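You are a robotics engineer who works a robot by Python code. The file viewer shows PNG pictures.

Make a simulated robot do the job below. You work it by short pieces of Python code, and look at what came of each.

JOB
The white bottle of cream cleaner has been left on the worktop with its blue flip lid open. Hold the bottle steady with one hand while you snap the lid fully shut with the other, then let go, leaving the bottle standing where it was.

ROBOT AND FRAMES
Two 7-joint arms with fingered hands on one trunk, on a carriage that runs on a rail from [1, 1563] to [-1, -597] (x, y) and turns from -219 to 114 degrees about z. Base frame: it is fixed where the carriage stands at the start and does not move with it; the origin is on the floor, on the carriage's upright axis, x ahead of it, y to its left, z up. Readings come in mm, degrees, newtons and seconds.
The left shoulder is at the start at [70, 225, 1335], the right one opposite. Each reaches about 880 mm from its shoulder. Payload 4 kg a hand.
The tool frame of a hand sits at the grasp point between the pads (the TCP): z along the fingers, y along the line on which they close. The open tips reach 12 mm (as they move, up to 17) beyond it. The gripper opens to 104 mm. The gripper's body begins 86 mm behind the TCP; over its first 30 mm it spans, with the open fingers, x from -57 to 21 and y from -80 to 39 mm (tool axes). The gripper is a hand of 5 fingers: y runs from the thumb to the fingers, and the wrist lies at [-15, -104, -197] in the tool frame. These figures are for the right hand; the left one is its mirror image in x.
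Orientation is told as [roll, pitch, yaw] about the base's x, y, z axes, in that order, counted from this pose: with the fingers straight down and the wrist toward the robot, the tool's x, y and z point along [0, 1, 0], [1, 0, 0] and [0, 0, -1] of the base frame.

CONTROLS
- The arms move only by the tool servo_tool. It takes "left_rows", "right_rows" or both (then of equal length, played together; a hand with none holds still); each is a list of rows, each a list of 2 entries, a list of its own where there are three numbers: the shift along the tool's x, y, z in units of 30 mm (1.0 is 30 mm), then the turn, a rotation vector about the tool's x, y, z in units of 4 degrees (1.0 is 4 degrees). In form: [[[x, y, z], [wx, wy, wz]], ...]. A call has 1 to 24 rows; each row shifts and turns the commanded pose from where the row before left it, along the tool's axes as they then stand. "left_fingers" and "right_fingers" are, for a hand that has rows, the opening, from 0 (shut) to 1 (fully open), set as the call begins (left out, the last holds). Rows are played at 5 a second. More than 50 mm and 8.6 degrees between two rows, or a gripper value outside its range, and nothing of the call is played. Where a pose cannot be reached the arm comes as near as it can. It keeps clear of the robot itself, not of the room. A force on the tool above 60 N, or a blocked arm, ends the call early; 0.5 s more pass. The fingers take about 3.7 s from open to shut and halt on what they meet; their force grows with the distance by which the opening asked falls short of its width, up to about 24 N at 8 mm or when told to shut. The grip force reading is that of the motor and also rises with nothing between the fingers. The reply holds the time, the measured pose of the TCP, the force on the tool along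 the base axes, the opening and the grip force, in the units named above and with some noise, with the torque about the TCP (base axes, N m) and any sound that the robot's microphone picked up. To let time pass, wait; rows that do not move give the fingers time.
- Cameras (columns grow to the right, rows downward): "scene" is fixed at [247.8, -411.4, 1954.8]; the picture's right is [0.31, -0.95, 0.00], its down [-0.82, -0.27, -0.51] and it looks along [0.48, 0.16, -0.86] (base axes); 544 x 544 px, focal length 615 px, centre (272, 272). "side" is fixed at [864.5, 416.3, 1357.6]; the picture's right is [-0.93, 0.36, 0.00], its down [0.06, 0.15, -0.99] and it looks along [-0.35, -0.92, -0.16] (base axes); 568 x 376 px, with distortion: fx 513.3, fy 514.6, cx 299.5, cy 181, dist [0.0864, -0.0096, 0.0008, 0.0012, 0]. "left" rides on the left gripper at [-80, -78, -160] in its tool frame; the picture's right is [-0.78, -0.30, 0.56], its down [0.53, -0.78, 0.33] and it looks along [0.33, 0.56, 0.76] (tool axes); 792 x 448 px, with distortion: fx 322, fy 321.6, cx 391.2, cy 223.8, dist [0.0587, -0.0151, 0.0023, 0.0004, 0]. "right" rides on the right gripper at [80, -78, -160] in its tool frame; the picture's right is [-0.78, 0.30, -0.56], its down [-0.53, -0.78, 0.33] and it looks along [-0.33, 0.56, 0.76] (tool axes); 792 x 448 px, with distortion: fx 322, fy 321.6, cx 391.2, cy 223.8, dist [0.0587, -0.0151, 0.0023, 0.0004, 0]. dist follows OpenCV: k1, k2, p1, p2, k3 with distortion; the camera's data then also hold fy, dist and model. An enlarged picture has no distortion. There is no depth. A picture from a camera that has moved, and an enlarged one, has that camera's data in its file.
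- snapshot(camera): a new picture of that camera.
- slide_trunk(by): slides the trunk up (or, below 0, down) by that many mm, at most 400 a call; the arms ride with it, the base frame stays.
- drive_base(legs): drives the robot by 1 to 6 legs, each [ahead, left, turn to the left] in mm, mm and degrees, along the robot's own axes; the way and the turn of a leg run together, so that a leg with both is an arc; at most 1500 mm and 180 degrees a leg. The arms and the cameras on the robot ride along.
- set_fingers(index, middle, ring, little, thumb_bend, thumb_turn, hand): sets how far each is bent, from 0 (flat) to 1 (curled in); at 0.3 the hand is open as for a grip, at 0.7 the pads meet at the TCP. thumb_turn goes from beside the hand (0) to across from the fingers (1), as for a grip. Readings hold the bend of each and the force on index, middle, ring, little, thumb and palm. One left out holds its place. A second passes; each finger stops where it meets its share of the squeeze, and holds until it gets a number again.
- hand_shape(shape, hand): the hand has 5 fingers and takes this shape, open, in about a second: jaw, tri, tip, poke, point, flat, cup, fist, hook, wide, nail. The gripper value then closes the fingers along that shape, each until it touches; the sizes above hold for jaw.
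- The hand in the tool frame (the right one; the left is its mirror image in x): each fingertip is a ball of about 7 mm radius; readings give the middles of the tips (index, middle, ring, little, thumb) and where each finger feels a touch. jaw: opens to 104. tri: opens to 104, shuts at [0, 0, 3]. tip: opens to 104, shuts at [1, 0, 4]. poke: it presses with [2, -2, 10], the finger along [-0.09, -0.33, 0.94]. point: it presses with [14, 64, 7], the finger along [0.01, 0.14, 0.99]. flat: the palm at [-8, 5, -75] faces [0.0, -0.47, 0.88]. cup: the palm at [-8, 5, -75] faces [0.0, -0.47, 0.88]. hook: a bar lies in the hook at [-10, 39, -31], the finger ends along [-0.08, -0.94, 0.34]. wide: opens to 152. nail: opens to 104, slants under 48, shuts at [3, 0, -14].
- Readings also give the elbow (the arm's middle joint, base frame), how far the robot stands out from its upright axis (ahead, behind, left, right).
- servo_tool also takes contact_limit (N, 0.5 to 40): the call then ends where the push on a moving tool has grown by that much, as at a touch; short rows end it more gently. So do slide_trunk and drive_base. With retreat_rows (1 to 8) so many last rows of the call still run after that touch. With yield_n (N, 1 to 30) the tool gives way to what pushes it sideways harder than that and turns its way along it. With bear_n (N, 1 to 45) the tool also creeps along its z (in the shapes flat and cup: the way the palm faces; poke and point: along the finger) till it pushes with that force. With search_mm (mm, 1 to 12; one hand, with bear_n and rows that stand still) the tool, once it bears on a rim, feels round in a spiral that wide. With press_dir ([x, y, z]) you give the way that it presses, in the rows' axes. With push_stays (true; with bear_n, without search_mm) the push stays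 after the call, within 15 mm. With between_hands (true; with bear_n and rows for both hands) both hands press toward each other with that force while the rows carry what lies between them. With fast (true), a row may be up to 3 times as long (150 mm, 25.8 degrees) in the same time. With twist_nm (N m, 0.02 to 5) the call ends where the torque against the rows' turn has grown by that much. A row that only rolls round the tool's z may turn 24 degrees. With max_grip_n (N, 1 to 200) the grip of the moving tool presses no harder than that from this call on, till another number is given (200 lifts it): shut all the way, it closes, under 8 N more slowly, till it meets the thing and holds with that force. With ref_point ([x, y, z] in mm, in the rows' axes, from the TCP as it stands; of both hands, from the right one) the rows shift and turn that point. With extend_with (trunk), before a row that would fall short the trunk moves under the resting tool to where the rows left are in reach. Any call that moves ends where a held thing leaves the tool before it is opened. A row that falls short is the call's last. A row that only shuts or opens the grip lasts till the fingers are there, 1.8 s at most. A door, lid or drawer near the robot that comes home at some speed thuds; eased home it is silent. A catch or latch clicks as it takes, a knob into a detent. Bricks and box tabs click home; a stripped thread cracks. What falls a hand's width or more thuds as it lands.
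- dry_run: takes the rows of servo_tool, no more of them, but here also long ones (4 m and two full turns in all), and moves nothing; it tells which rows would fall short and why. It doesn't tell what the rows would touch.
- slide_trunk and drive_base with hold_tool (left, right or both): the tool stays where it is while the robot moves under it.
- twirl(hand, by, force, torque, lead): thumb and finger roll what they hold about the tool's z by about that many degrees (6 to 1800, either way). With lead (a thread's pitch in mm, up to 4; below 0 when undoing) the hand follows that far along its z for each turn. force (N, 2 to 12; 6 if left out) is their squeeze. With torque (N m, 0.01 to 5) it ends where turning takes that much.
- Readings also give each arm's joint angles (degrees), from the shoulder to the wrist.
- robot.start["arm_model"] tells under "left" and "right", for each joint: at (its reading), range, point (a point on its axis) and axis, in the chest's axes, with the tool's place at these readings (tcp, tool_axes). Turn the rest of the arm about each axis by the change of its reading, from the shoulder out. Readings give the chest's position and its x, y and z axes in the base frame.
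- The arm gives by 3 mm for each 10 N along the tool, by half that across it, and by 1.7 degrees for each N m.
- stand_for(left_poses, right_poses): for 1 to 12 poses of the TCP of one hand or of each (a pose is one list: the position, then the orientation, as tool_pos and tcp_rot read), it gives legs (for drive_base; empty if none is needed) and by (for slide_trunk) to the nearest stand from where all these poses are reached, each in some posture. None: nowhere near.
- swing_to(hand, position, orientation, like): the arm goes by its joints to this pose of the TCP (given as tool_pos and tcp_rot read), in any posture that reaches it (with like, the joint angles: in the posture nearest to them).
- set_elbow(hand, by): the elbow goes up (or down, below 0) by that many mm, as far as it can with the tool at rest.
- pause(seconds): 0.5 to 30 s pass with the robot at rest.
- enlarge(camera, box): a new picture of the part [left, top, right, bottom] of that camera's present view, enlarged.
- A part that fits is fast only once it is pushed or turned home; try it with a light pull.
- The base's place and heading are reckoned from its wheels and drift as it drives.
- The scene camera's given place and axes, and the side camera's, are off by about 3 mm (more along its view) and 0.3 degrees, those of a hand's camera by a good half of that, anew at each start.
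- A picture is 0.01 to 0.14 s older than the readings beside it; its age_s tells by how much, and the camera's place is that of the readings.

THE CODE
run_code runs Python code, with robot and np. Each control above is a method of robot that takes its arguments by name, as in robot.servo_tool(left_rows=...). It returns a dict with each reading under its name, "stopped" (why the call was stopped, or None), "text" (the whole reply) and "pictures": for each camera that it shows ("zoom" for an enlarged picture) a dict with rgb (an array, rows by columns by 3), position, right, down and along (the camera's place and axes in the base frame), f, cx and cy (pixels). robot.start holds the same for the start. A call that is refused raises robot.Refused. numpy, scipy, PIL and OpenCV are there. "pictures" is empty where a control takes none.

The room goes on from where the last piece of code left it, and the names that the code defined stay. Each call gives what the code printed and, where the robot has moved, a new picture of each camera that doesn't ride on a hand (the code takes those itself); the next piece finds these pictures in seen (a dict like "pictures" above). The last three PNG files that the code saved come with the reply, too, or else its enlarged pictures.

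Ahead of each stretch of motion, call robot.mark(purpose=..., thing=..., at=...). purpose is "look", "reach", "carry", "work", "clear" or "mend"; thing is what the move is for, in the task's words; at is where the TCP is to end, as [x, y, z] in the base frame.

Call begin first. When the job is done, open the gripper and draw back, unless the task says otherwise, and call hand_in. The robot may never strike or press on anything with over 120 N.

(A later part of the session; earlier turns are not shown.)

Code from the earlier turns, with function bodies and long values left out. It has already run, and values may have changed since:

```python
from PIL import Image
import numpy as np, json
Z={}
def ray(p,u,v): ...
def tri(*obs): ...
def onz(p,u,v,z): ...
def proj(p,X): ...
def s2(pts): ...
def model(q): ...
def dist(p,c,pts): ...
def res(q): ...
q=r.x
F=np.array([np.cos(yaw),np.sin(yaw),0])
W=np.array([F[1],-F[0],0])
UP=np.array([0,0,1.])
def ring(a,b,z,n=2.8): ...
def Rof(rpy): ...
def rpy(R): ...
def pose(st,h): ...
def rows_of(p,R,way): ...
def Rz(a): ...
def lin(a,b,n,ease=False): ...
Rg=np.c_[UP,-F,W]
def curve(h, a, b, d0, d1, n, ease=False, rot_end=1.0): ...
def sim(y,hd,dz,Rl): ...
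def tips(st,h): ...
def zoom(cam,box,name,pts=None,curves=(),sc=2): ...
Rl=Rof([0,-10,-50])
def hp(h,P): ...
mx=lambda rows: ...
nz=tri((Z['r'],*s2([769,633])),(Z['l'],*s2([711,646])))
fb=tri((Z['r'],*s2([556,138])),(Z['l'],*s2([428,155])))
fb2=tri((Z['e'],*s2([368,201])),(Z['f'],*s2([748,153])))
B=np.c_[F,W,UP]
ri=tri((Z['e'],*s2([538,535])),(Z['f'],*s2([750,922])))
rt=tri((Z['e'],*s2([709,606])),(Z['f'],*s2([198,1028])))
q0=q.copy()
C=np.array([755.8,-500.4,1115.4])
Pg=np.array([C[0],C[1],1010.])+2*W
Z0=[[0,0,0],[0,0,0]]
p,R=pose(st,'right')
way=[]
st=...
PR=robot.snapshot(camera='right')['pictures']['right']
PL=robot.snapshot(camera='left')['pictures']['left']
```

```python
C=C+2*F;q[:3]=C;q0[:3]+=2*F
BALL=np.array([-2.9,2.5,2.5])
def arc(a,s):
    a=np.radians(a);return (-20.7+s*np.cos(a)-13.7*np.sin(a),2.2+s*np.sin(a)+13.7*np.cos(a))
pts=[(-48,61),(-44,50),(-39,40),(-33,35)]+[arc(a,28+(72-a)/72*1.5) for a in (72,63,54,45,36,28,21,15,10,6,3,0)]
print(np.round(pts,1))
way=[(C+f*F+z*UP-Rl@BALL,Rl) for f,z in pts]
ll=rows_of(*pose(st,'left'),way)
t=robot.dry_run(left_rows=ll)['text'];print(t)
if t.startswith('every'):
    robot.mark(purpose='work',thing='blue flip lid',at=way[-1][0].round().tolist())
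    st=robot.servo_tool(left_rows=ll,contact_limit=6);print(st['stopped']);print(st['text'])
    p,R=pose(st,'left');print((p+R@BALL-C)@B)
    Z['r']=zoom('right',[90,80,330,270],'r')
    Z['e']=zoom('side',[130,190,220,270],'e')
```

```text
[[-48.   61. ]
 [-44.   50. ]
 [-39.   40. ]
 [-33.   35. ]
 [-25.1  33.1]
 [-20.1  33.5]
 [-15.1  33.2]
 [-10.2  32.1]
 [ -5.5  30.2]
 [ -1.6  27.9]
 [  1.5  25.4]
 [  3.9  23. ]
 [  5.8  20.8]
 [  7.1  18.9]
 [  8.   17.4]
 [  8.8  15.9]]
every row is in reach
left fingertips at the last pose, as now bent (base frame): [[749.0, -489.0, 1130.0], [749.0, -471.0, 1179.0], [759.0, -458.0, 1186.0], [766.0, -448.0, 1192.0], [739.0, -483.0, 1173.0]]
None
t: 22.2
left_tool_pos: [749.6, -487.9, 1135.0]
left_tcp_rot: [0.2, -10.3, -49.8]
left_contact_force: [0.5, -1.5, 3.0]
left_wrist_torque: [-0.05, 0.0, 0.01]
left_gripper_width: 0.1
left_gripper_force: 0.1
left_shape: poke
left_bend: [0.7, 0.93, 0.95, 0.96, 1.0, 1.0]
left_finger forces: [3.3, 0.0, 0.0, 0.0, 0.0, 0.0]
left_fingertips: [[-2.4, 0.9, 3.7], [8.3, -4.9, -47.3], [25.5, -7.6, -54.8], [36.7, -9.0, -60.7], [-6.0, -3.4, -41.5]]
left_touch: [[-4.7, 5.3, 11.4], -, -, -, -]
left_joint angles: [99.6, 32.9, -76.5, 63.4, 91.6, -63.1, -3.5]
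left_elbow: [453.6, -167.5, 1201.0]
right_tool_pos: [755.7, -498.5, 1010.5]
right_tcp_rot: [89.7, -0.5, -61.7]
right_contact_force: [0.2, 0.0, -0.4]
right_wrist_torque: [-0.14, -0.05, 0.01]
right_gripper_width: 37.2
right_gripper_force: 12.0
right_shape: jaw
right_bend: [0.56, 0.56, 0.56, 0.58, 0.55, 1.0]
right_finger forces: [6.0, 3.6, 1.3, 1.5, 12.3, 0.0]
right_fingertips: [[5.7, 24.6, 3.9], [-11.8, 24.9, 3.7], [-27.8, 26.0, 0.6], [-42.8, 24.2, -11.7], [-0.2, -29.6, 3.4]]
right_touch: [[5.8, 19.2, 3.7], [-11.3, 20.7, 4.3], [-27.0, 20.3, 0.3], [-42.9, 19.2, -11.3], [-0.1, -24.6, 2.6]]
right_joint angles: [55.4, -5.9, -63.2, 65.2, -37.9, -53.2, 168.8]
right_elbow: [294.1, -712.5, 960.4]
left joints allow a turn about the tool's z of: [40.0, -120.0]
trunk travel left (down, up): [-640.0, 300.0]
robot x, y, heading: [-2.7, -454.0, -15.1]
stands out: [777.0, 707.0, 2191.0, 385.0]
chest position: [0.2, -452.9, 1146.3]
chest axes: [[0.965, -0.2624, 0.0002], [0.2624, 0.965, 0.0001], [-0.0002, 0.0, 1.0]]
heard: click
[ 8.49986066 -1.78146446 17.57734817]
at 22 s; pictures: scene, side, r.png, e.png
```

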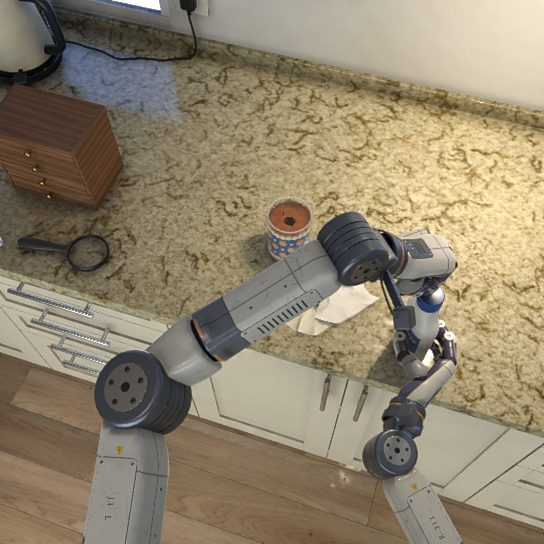

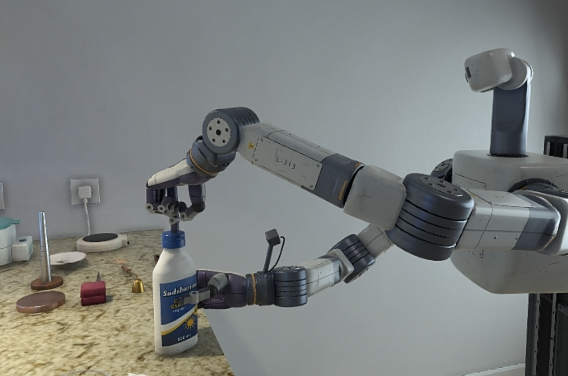

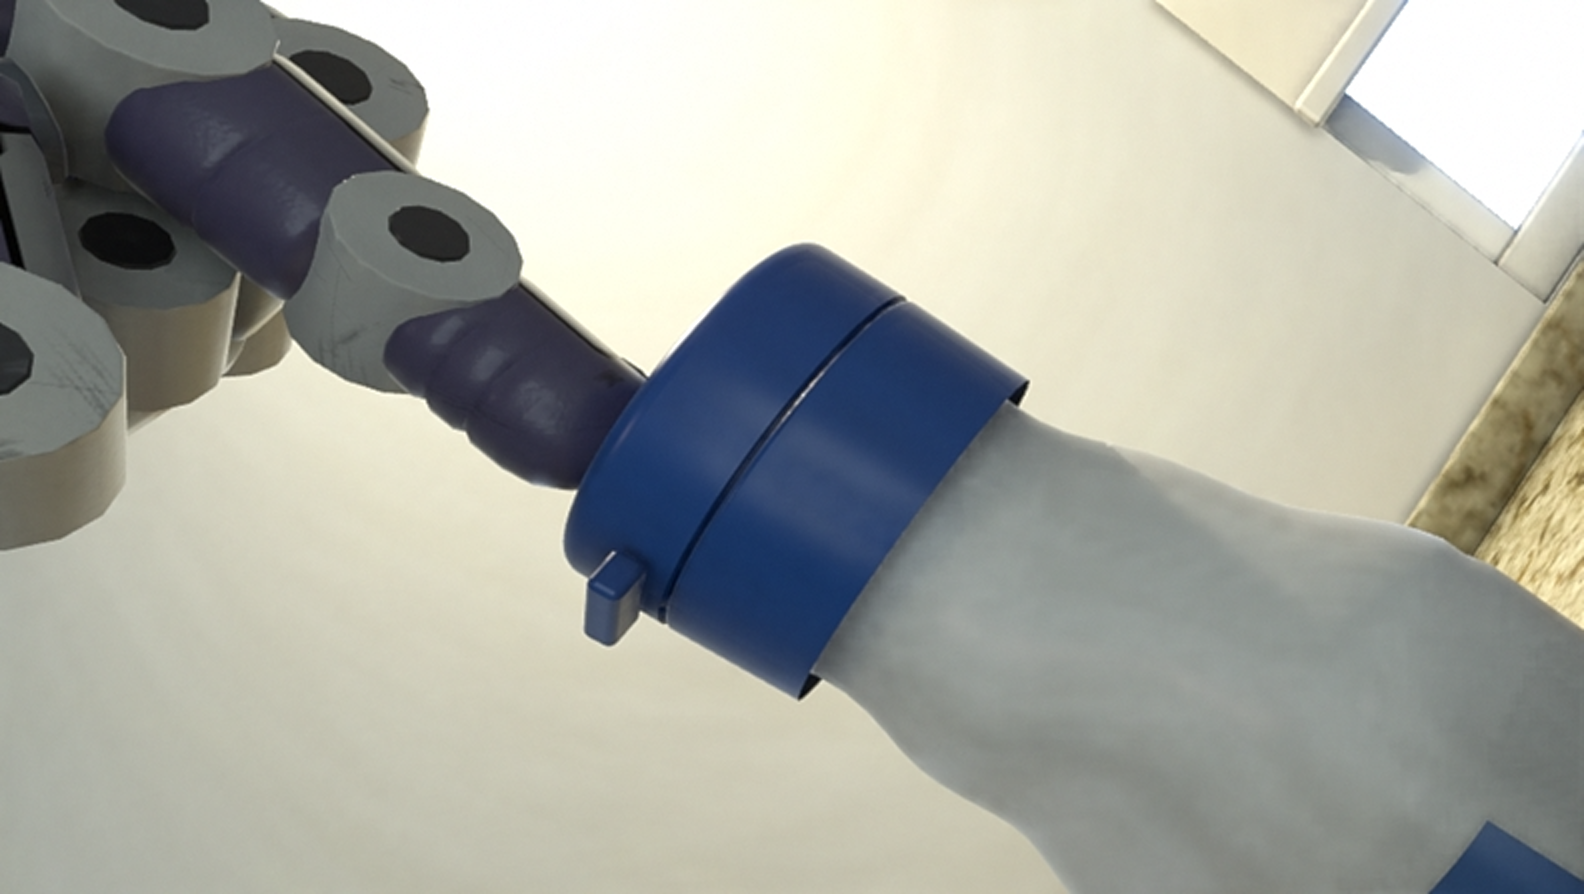

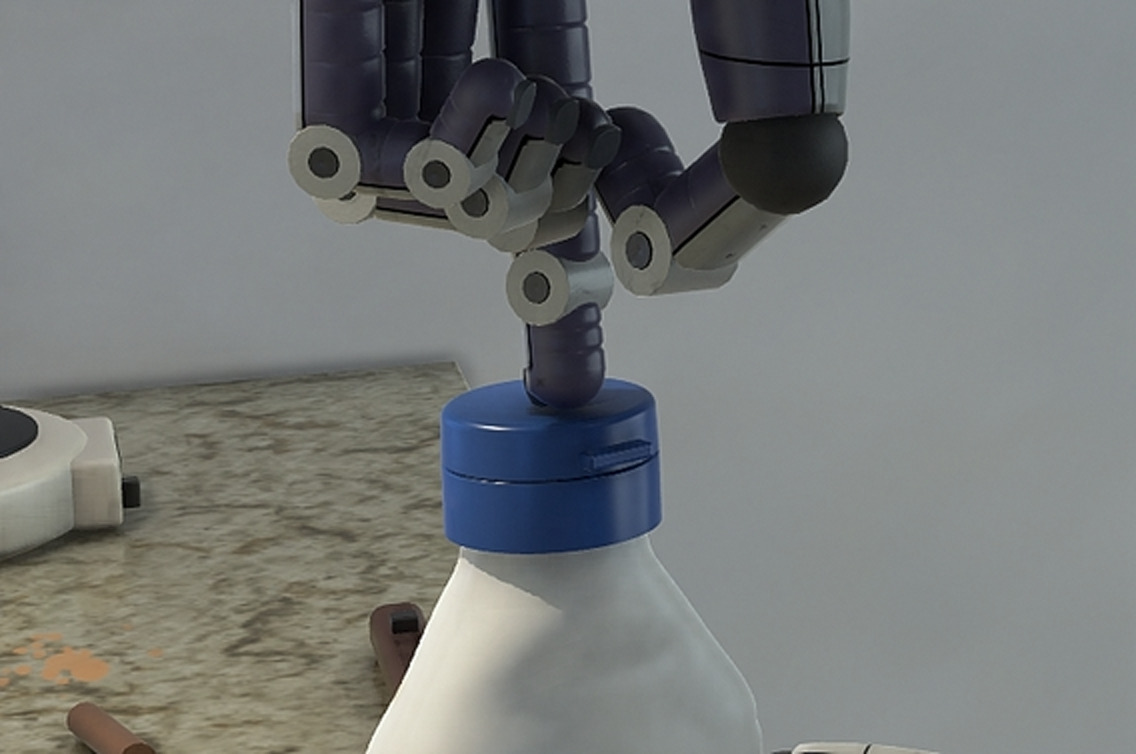

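```python
g0=robot.enlarge(camera='right',box=[150,120,270,235])['pictures']['zoom']
p,R=pose(st,'left')
way=[(p-UP*k,R) for k in (1.2,2.4,3.4)]
robot.mark(purpose='work',thing='blue flip lid',at=way[-1][0].round().tolist())
st=robot.servo_tool(left_rows=rows_of(p,R,way),contact_limit=10)
print(st['stopped'],st['left_tool_pos'],st['left_contact_force'],st['left_finger forces'],st['right_contact_force'],[l for l in st['text'].split('\n') if 'heard' in l])
g1=robot.enlarge(camera='right',box=[150,120,270,235])['pictures']['zoom']
Image.fromarray(np.vstack([g0['rgb'],g1['rgb']])).save('g.png')
```

```text
None [749.2, -488.0, 1134.7] [0.1, -1.4, 7.2] [7.5, 0.0, 0.1, 0.0, 0.0, 0.1] [0.9, 1.2, -0.6] []
at 23 s; pictures: scene, side, g.png
```

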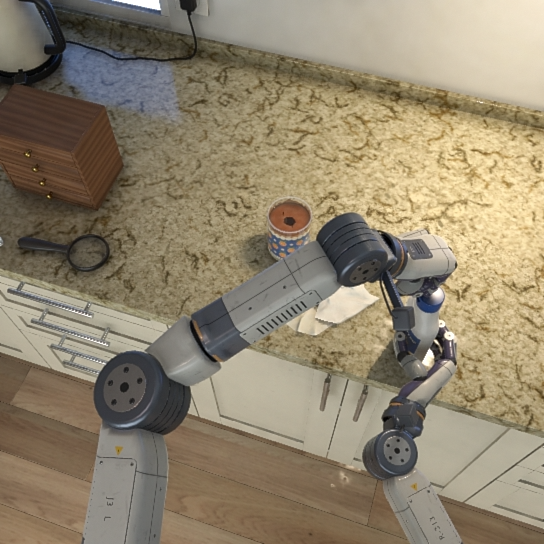

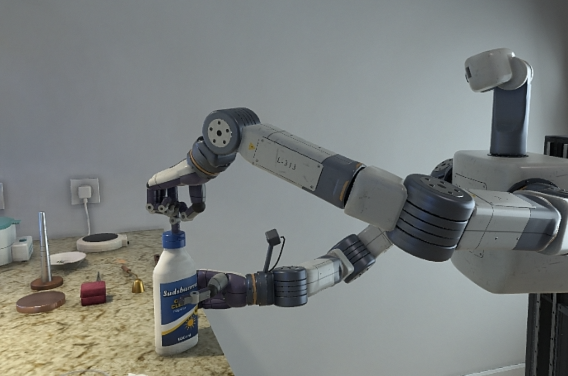

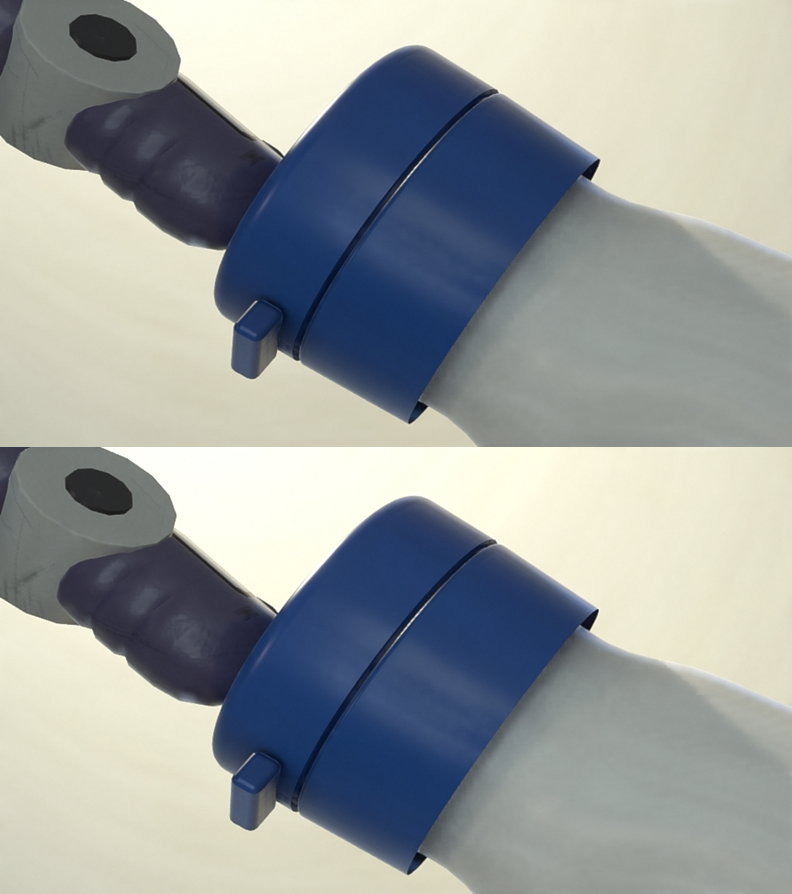

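```python
p,R=pose(st,'left')
D=np.array([-0.6,0.8,0])
way=[(p+UP*z+D*d,R) for z,d in ((8,0),(28,3),(52,16),(72,42),(86,74),(94,105),(98,125))]
robot.mark(purpose='clear',thing='blue flip lid',at=way[-1][0].round().tolist())
st=robot.servo_tool(left_rows=rows_of(p,R,way))
print(st['stopped'],st['left_tool_pos'],st['right_finger forces'],[l for l in st['text'].split('\n') if 'heard' in l])
g2=robot.enlarge(camera='right',box=[150,120,270,235])['pictures']['zoom']
Image.fromarray(np.vstack([g1['rgb'],g2['rgb']])).save('g.png')
Z['e']=zoom('side',[140,205,204,269],'e')
```

```text
None [675.9, -386.6, 1230.0] [6.0, 4.0, 1.3, 1.2, 12.7, 0.1] []
at 25 s; pictures: scene, side, g.png, e.png
```

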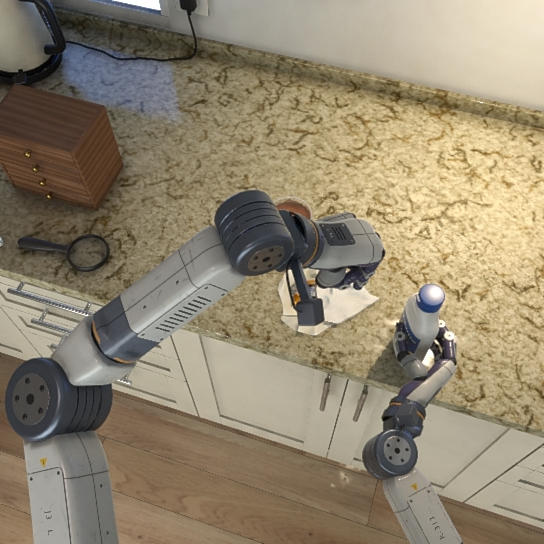

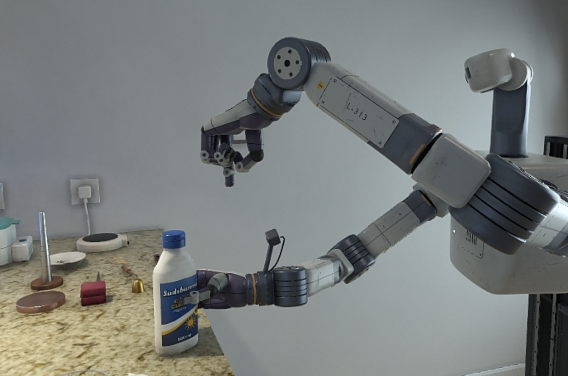

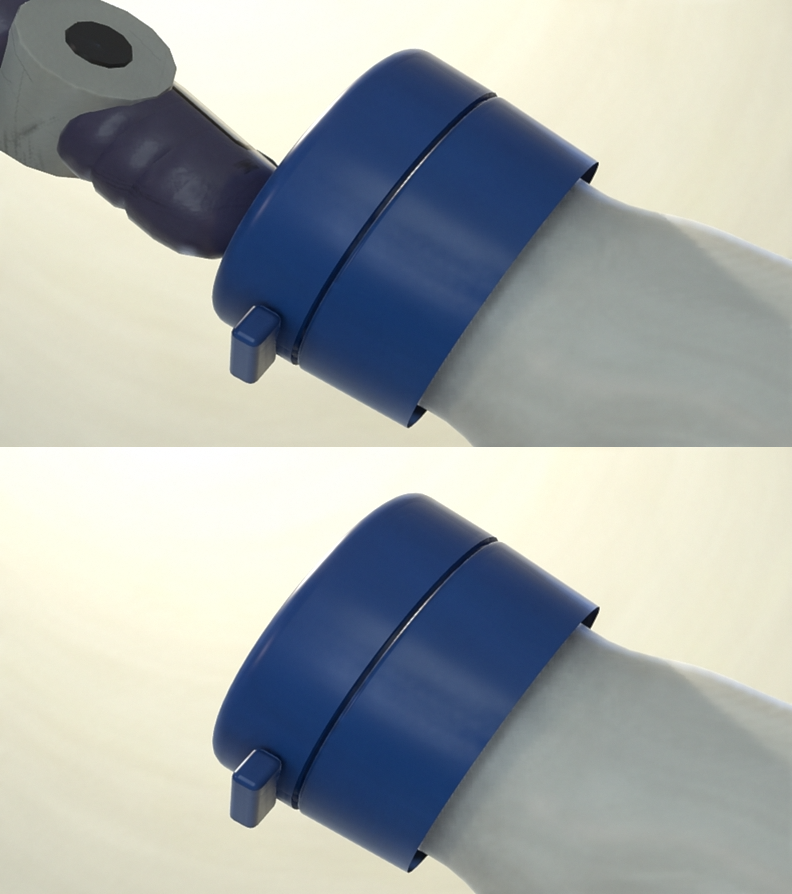

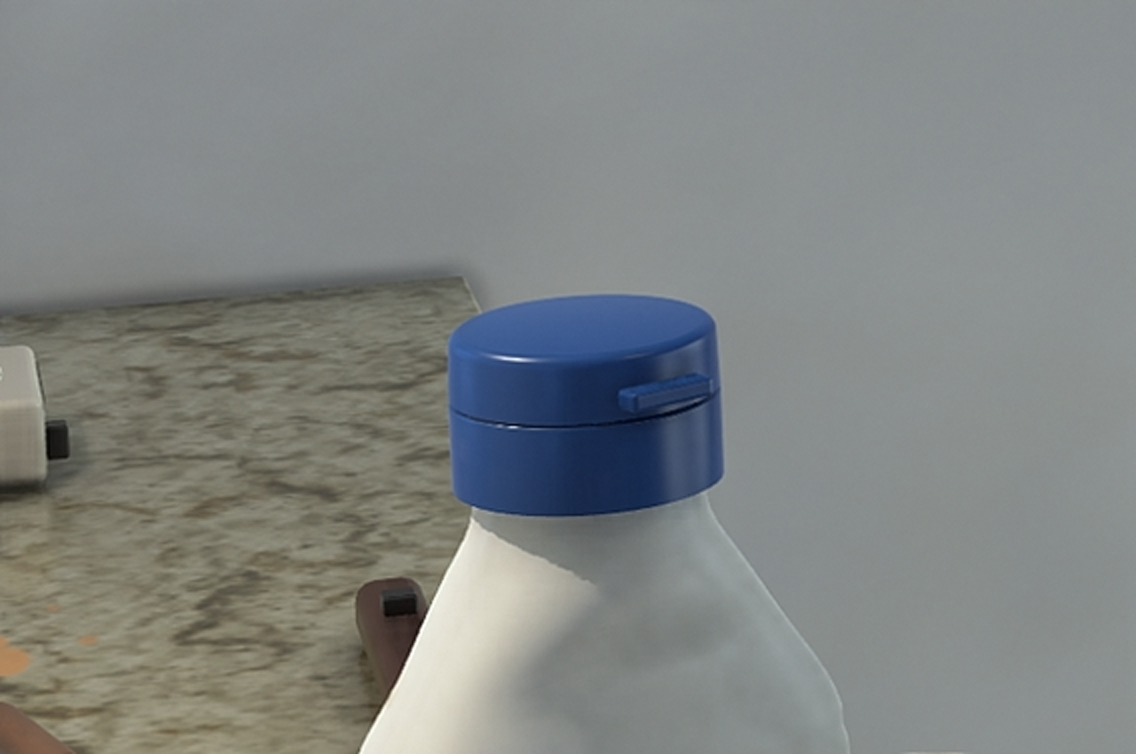

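```python
p,R=pose(st,'right')
way=[(p-W*d+UP*z,R) for d,z in ((10,0),(32,0),(62,2),(95,6),(125,12),(148,18),(160,22))]
rr=rows_of(p,R,way);t=robot.dry_run(right_rows=rr)['text'];print(t)
robot.mark(purpose='clear',thing='white bottle of cream cleaner',at=way[-1][0].round().tolist())
st=robot.servo_tool(right_rows=[Z0],right_fingers=0.72);print(st['stopped'],st['right_gripper_width'],st['right_finger forces'])
if t.startswith('every') and st['right_gripper_width']>60 and max(st['right_finger forces'])<0.6:
    st=robot.servo_tool(right_rows=rr,right_fingers=1.0)
print(st['stopped'],st['right_tool_pos'],st['right_gripper_width'],[l for l in st['text'].split('\n') if 'heard' in l])
a=robot.enlarge(camera='scene',box=[376,265,486,375])['pictures']['zoom']
b=robot.enlarge(camera='side',box=[95,205,255,365])['pictures']['zoom']
Image.fromarray(np.hstack([Z['a']['rgb'],a['rgb']])).save('a.png')
Image.fromarray(np.hstack([Z['b']['rgb'],b['rgb']])).save('b.png')
zoom('side',[140,205,204,269],'e');
```

```text
every row is in reach
right fingertips at the last pose, as now bent (base frame): [[631.0, -594.0, 1038.0], [631.0, -595.0, 1021.0], [627.0, -597.0, 1004.0], [616.0, -601.0, 989.0], [604.0, -546.0, 1031.0]]
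None 75.9 [0.1, 0.0, 0.0, 0.0, 0.0, 0.0]
None [615.3, -573.7, 1031.8] 96.0 []
at 29 s; pictures: scene, side, a.png, b.png, e.png
```

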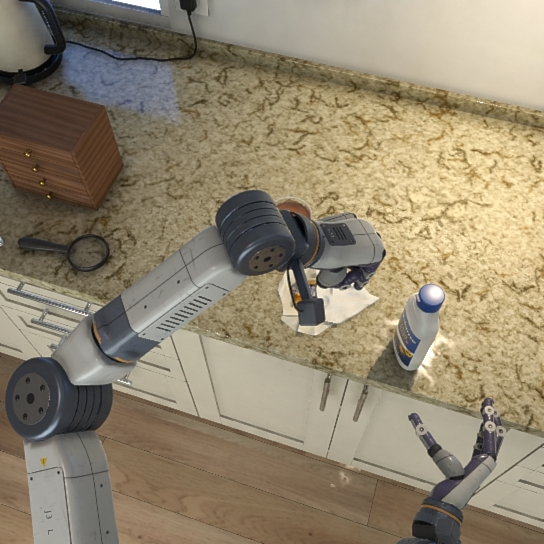

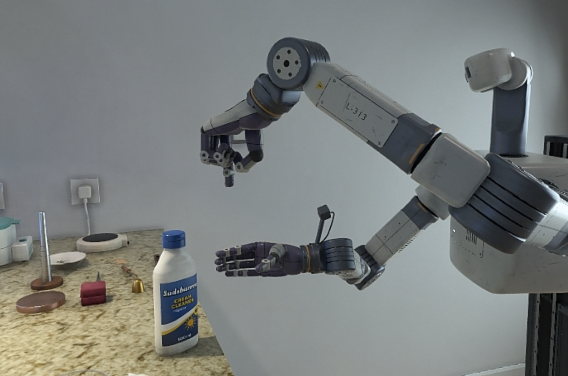

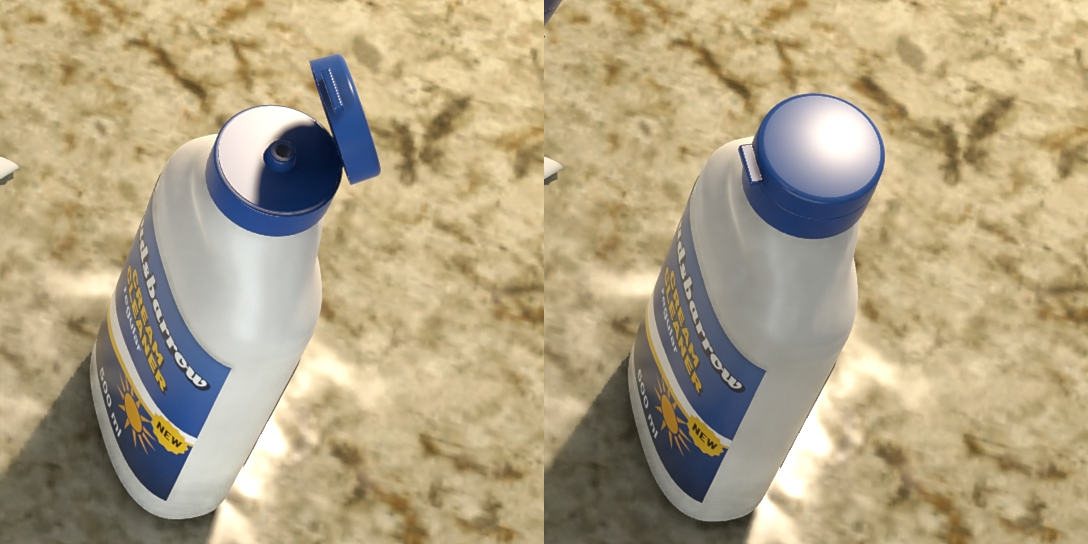

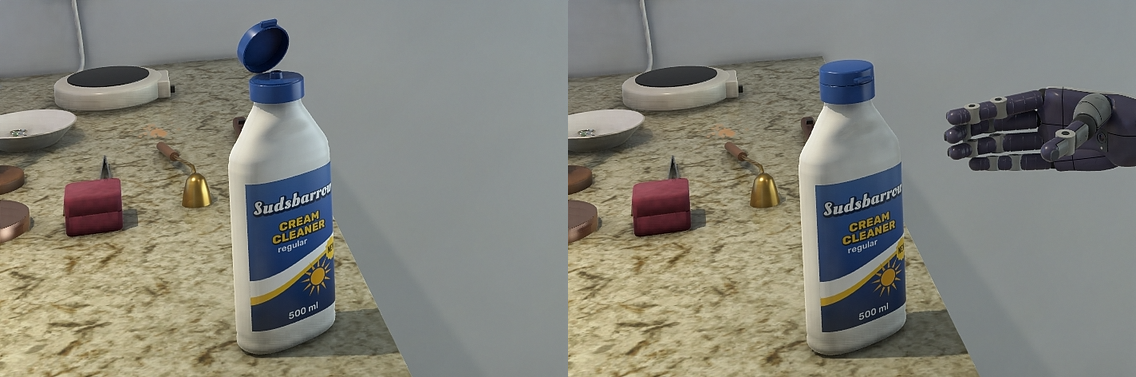

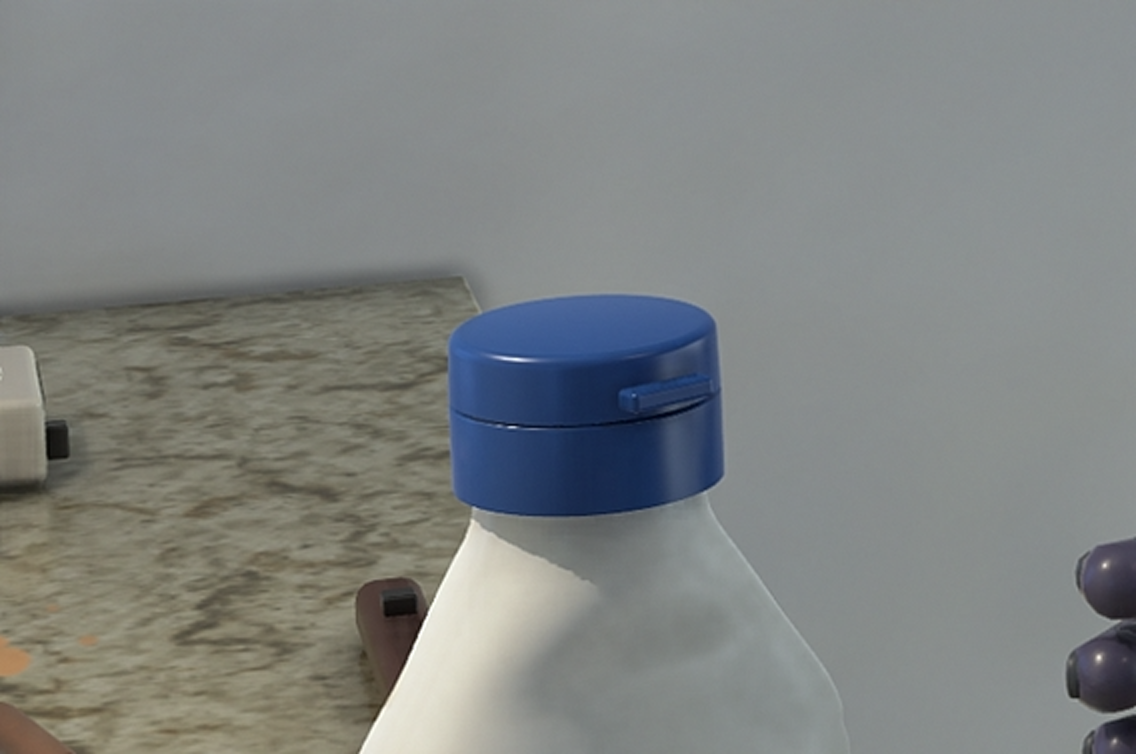

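Request:
hand_in()

```text
Handed in.
```

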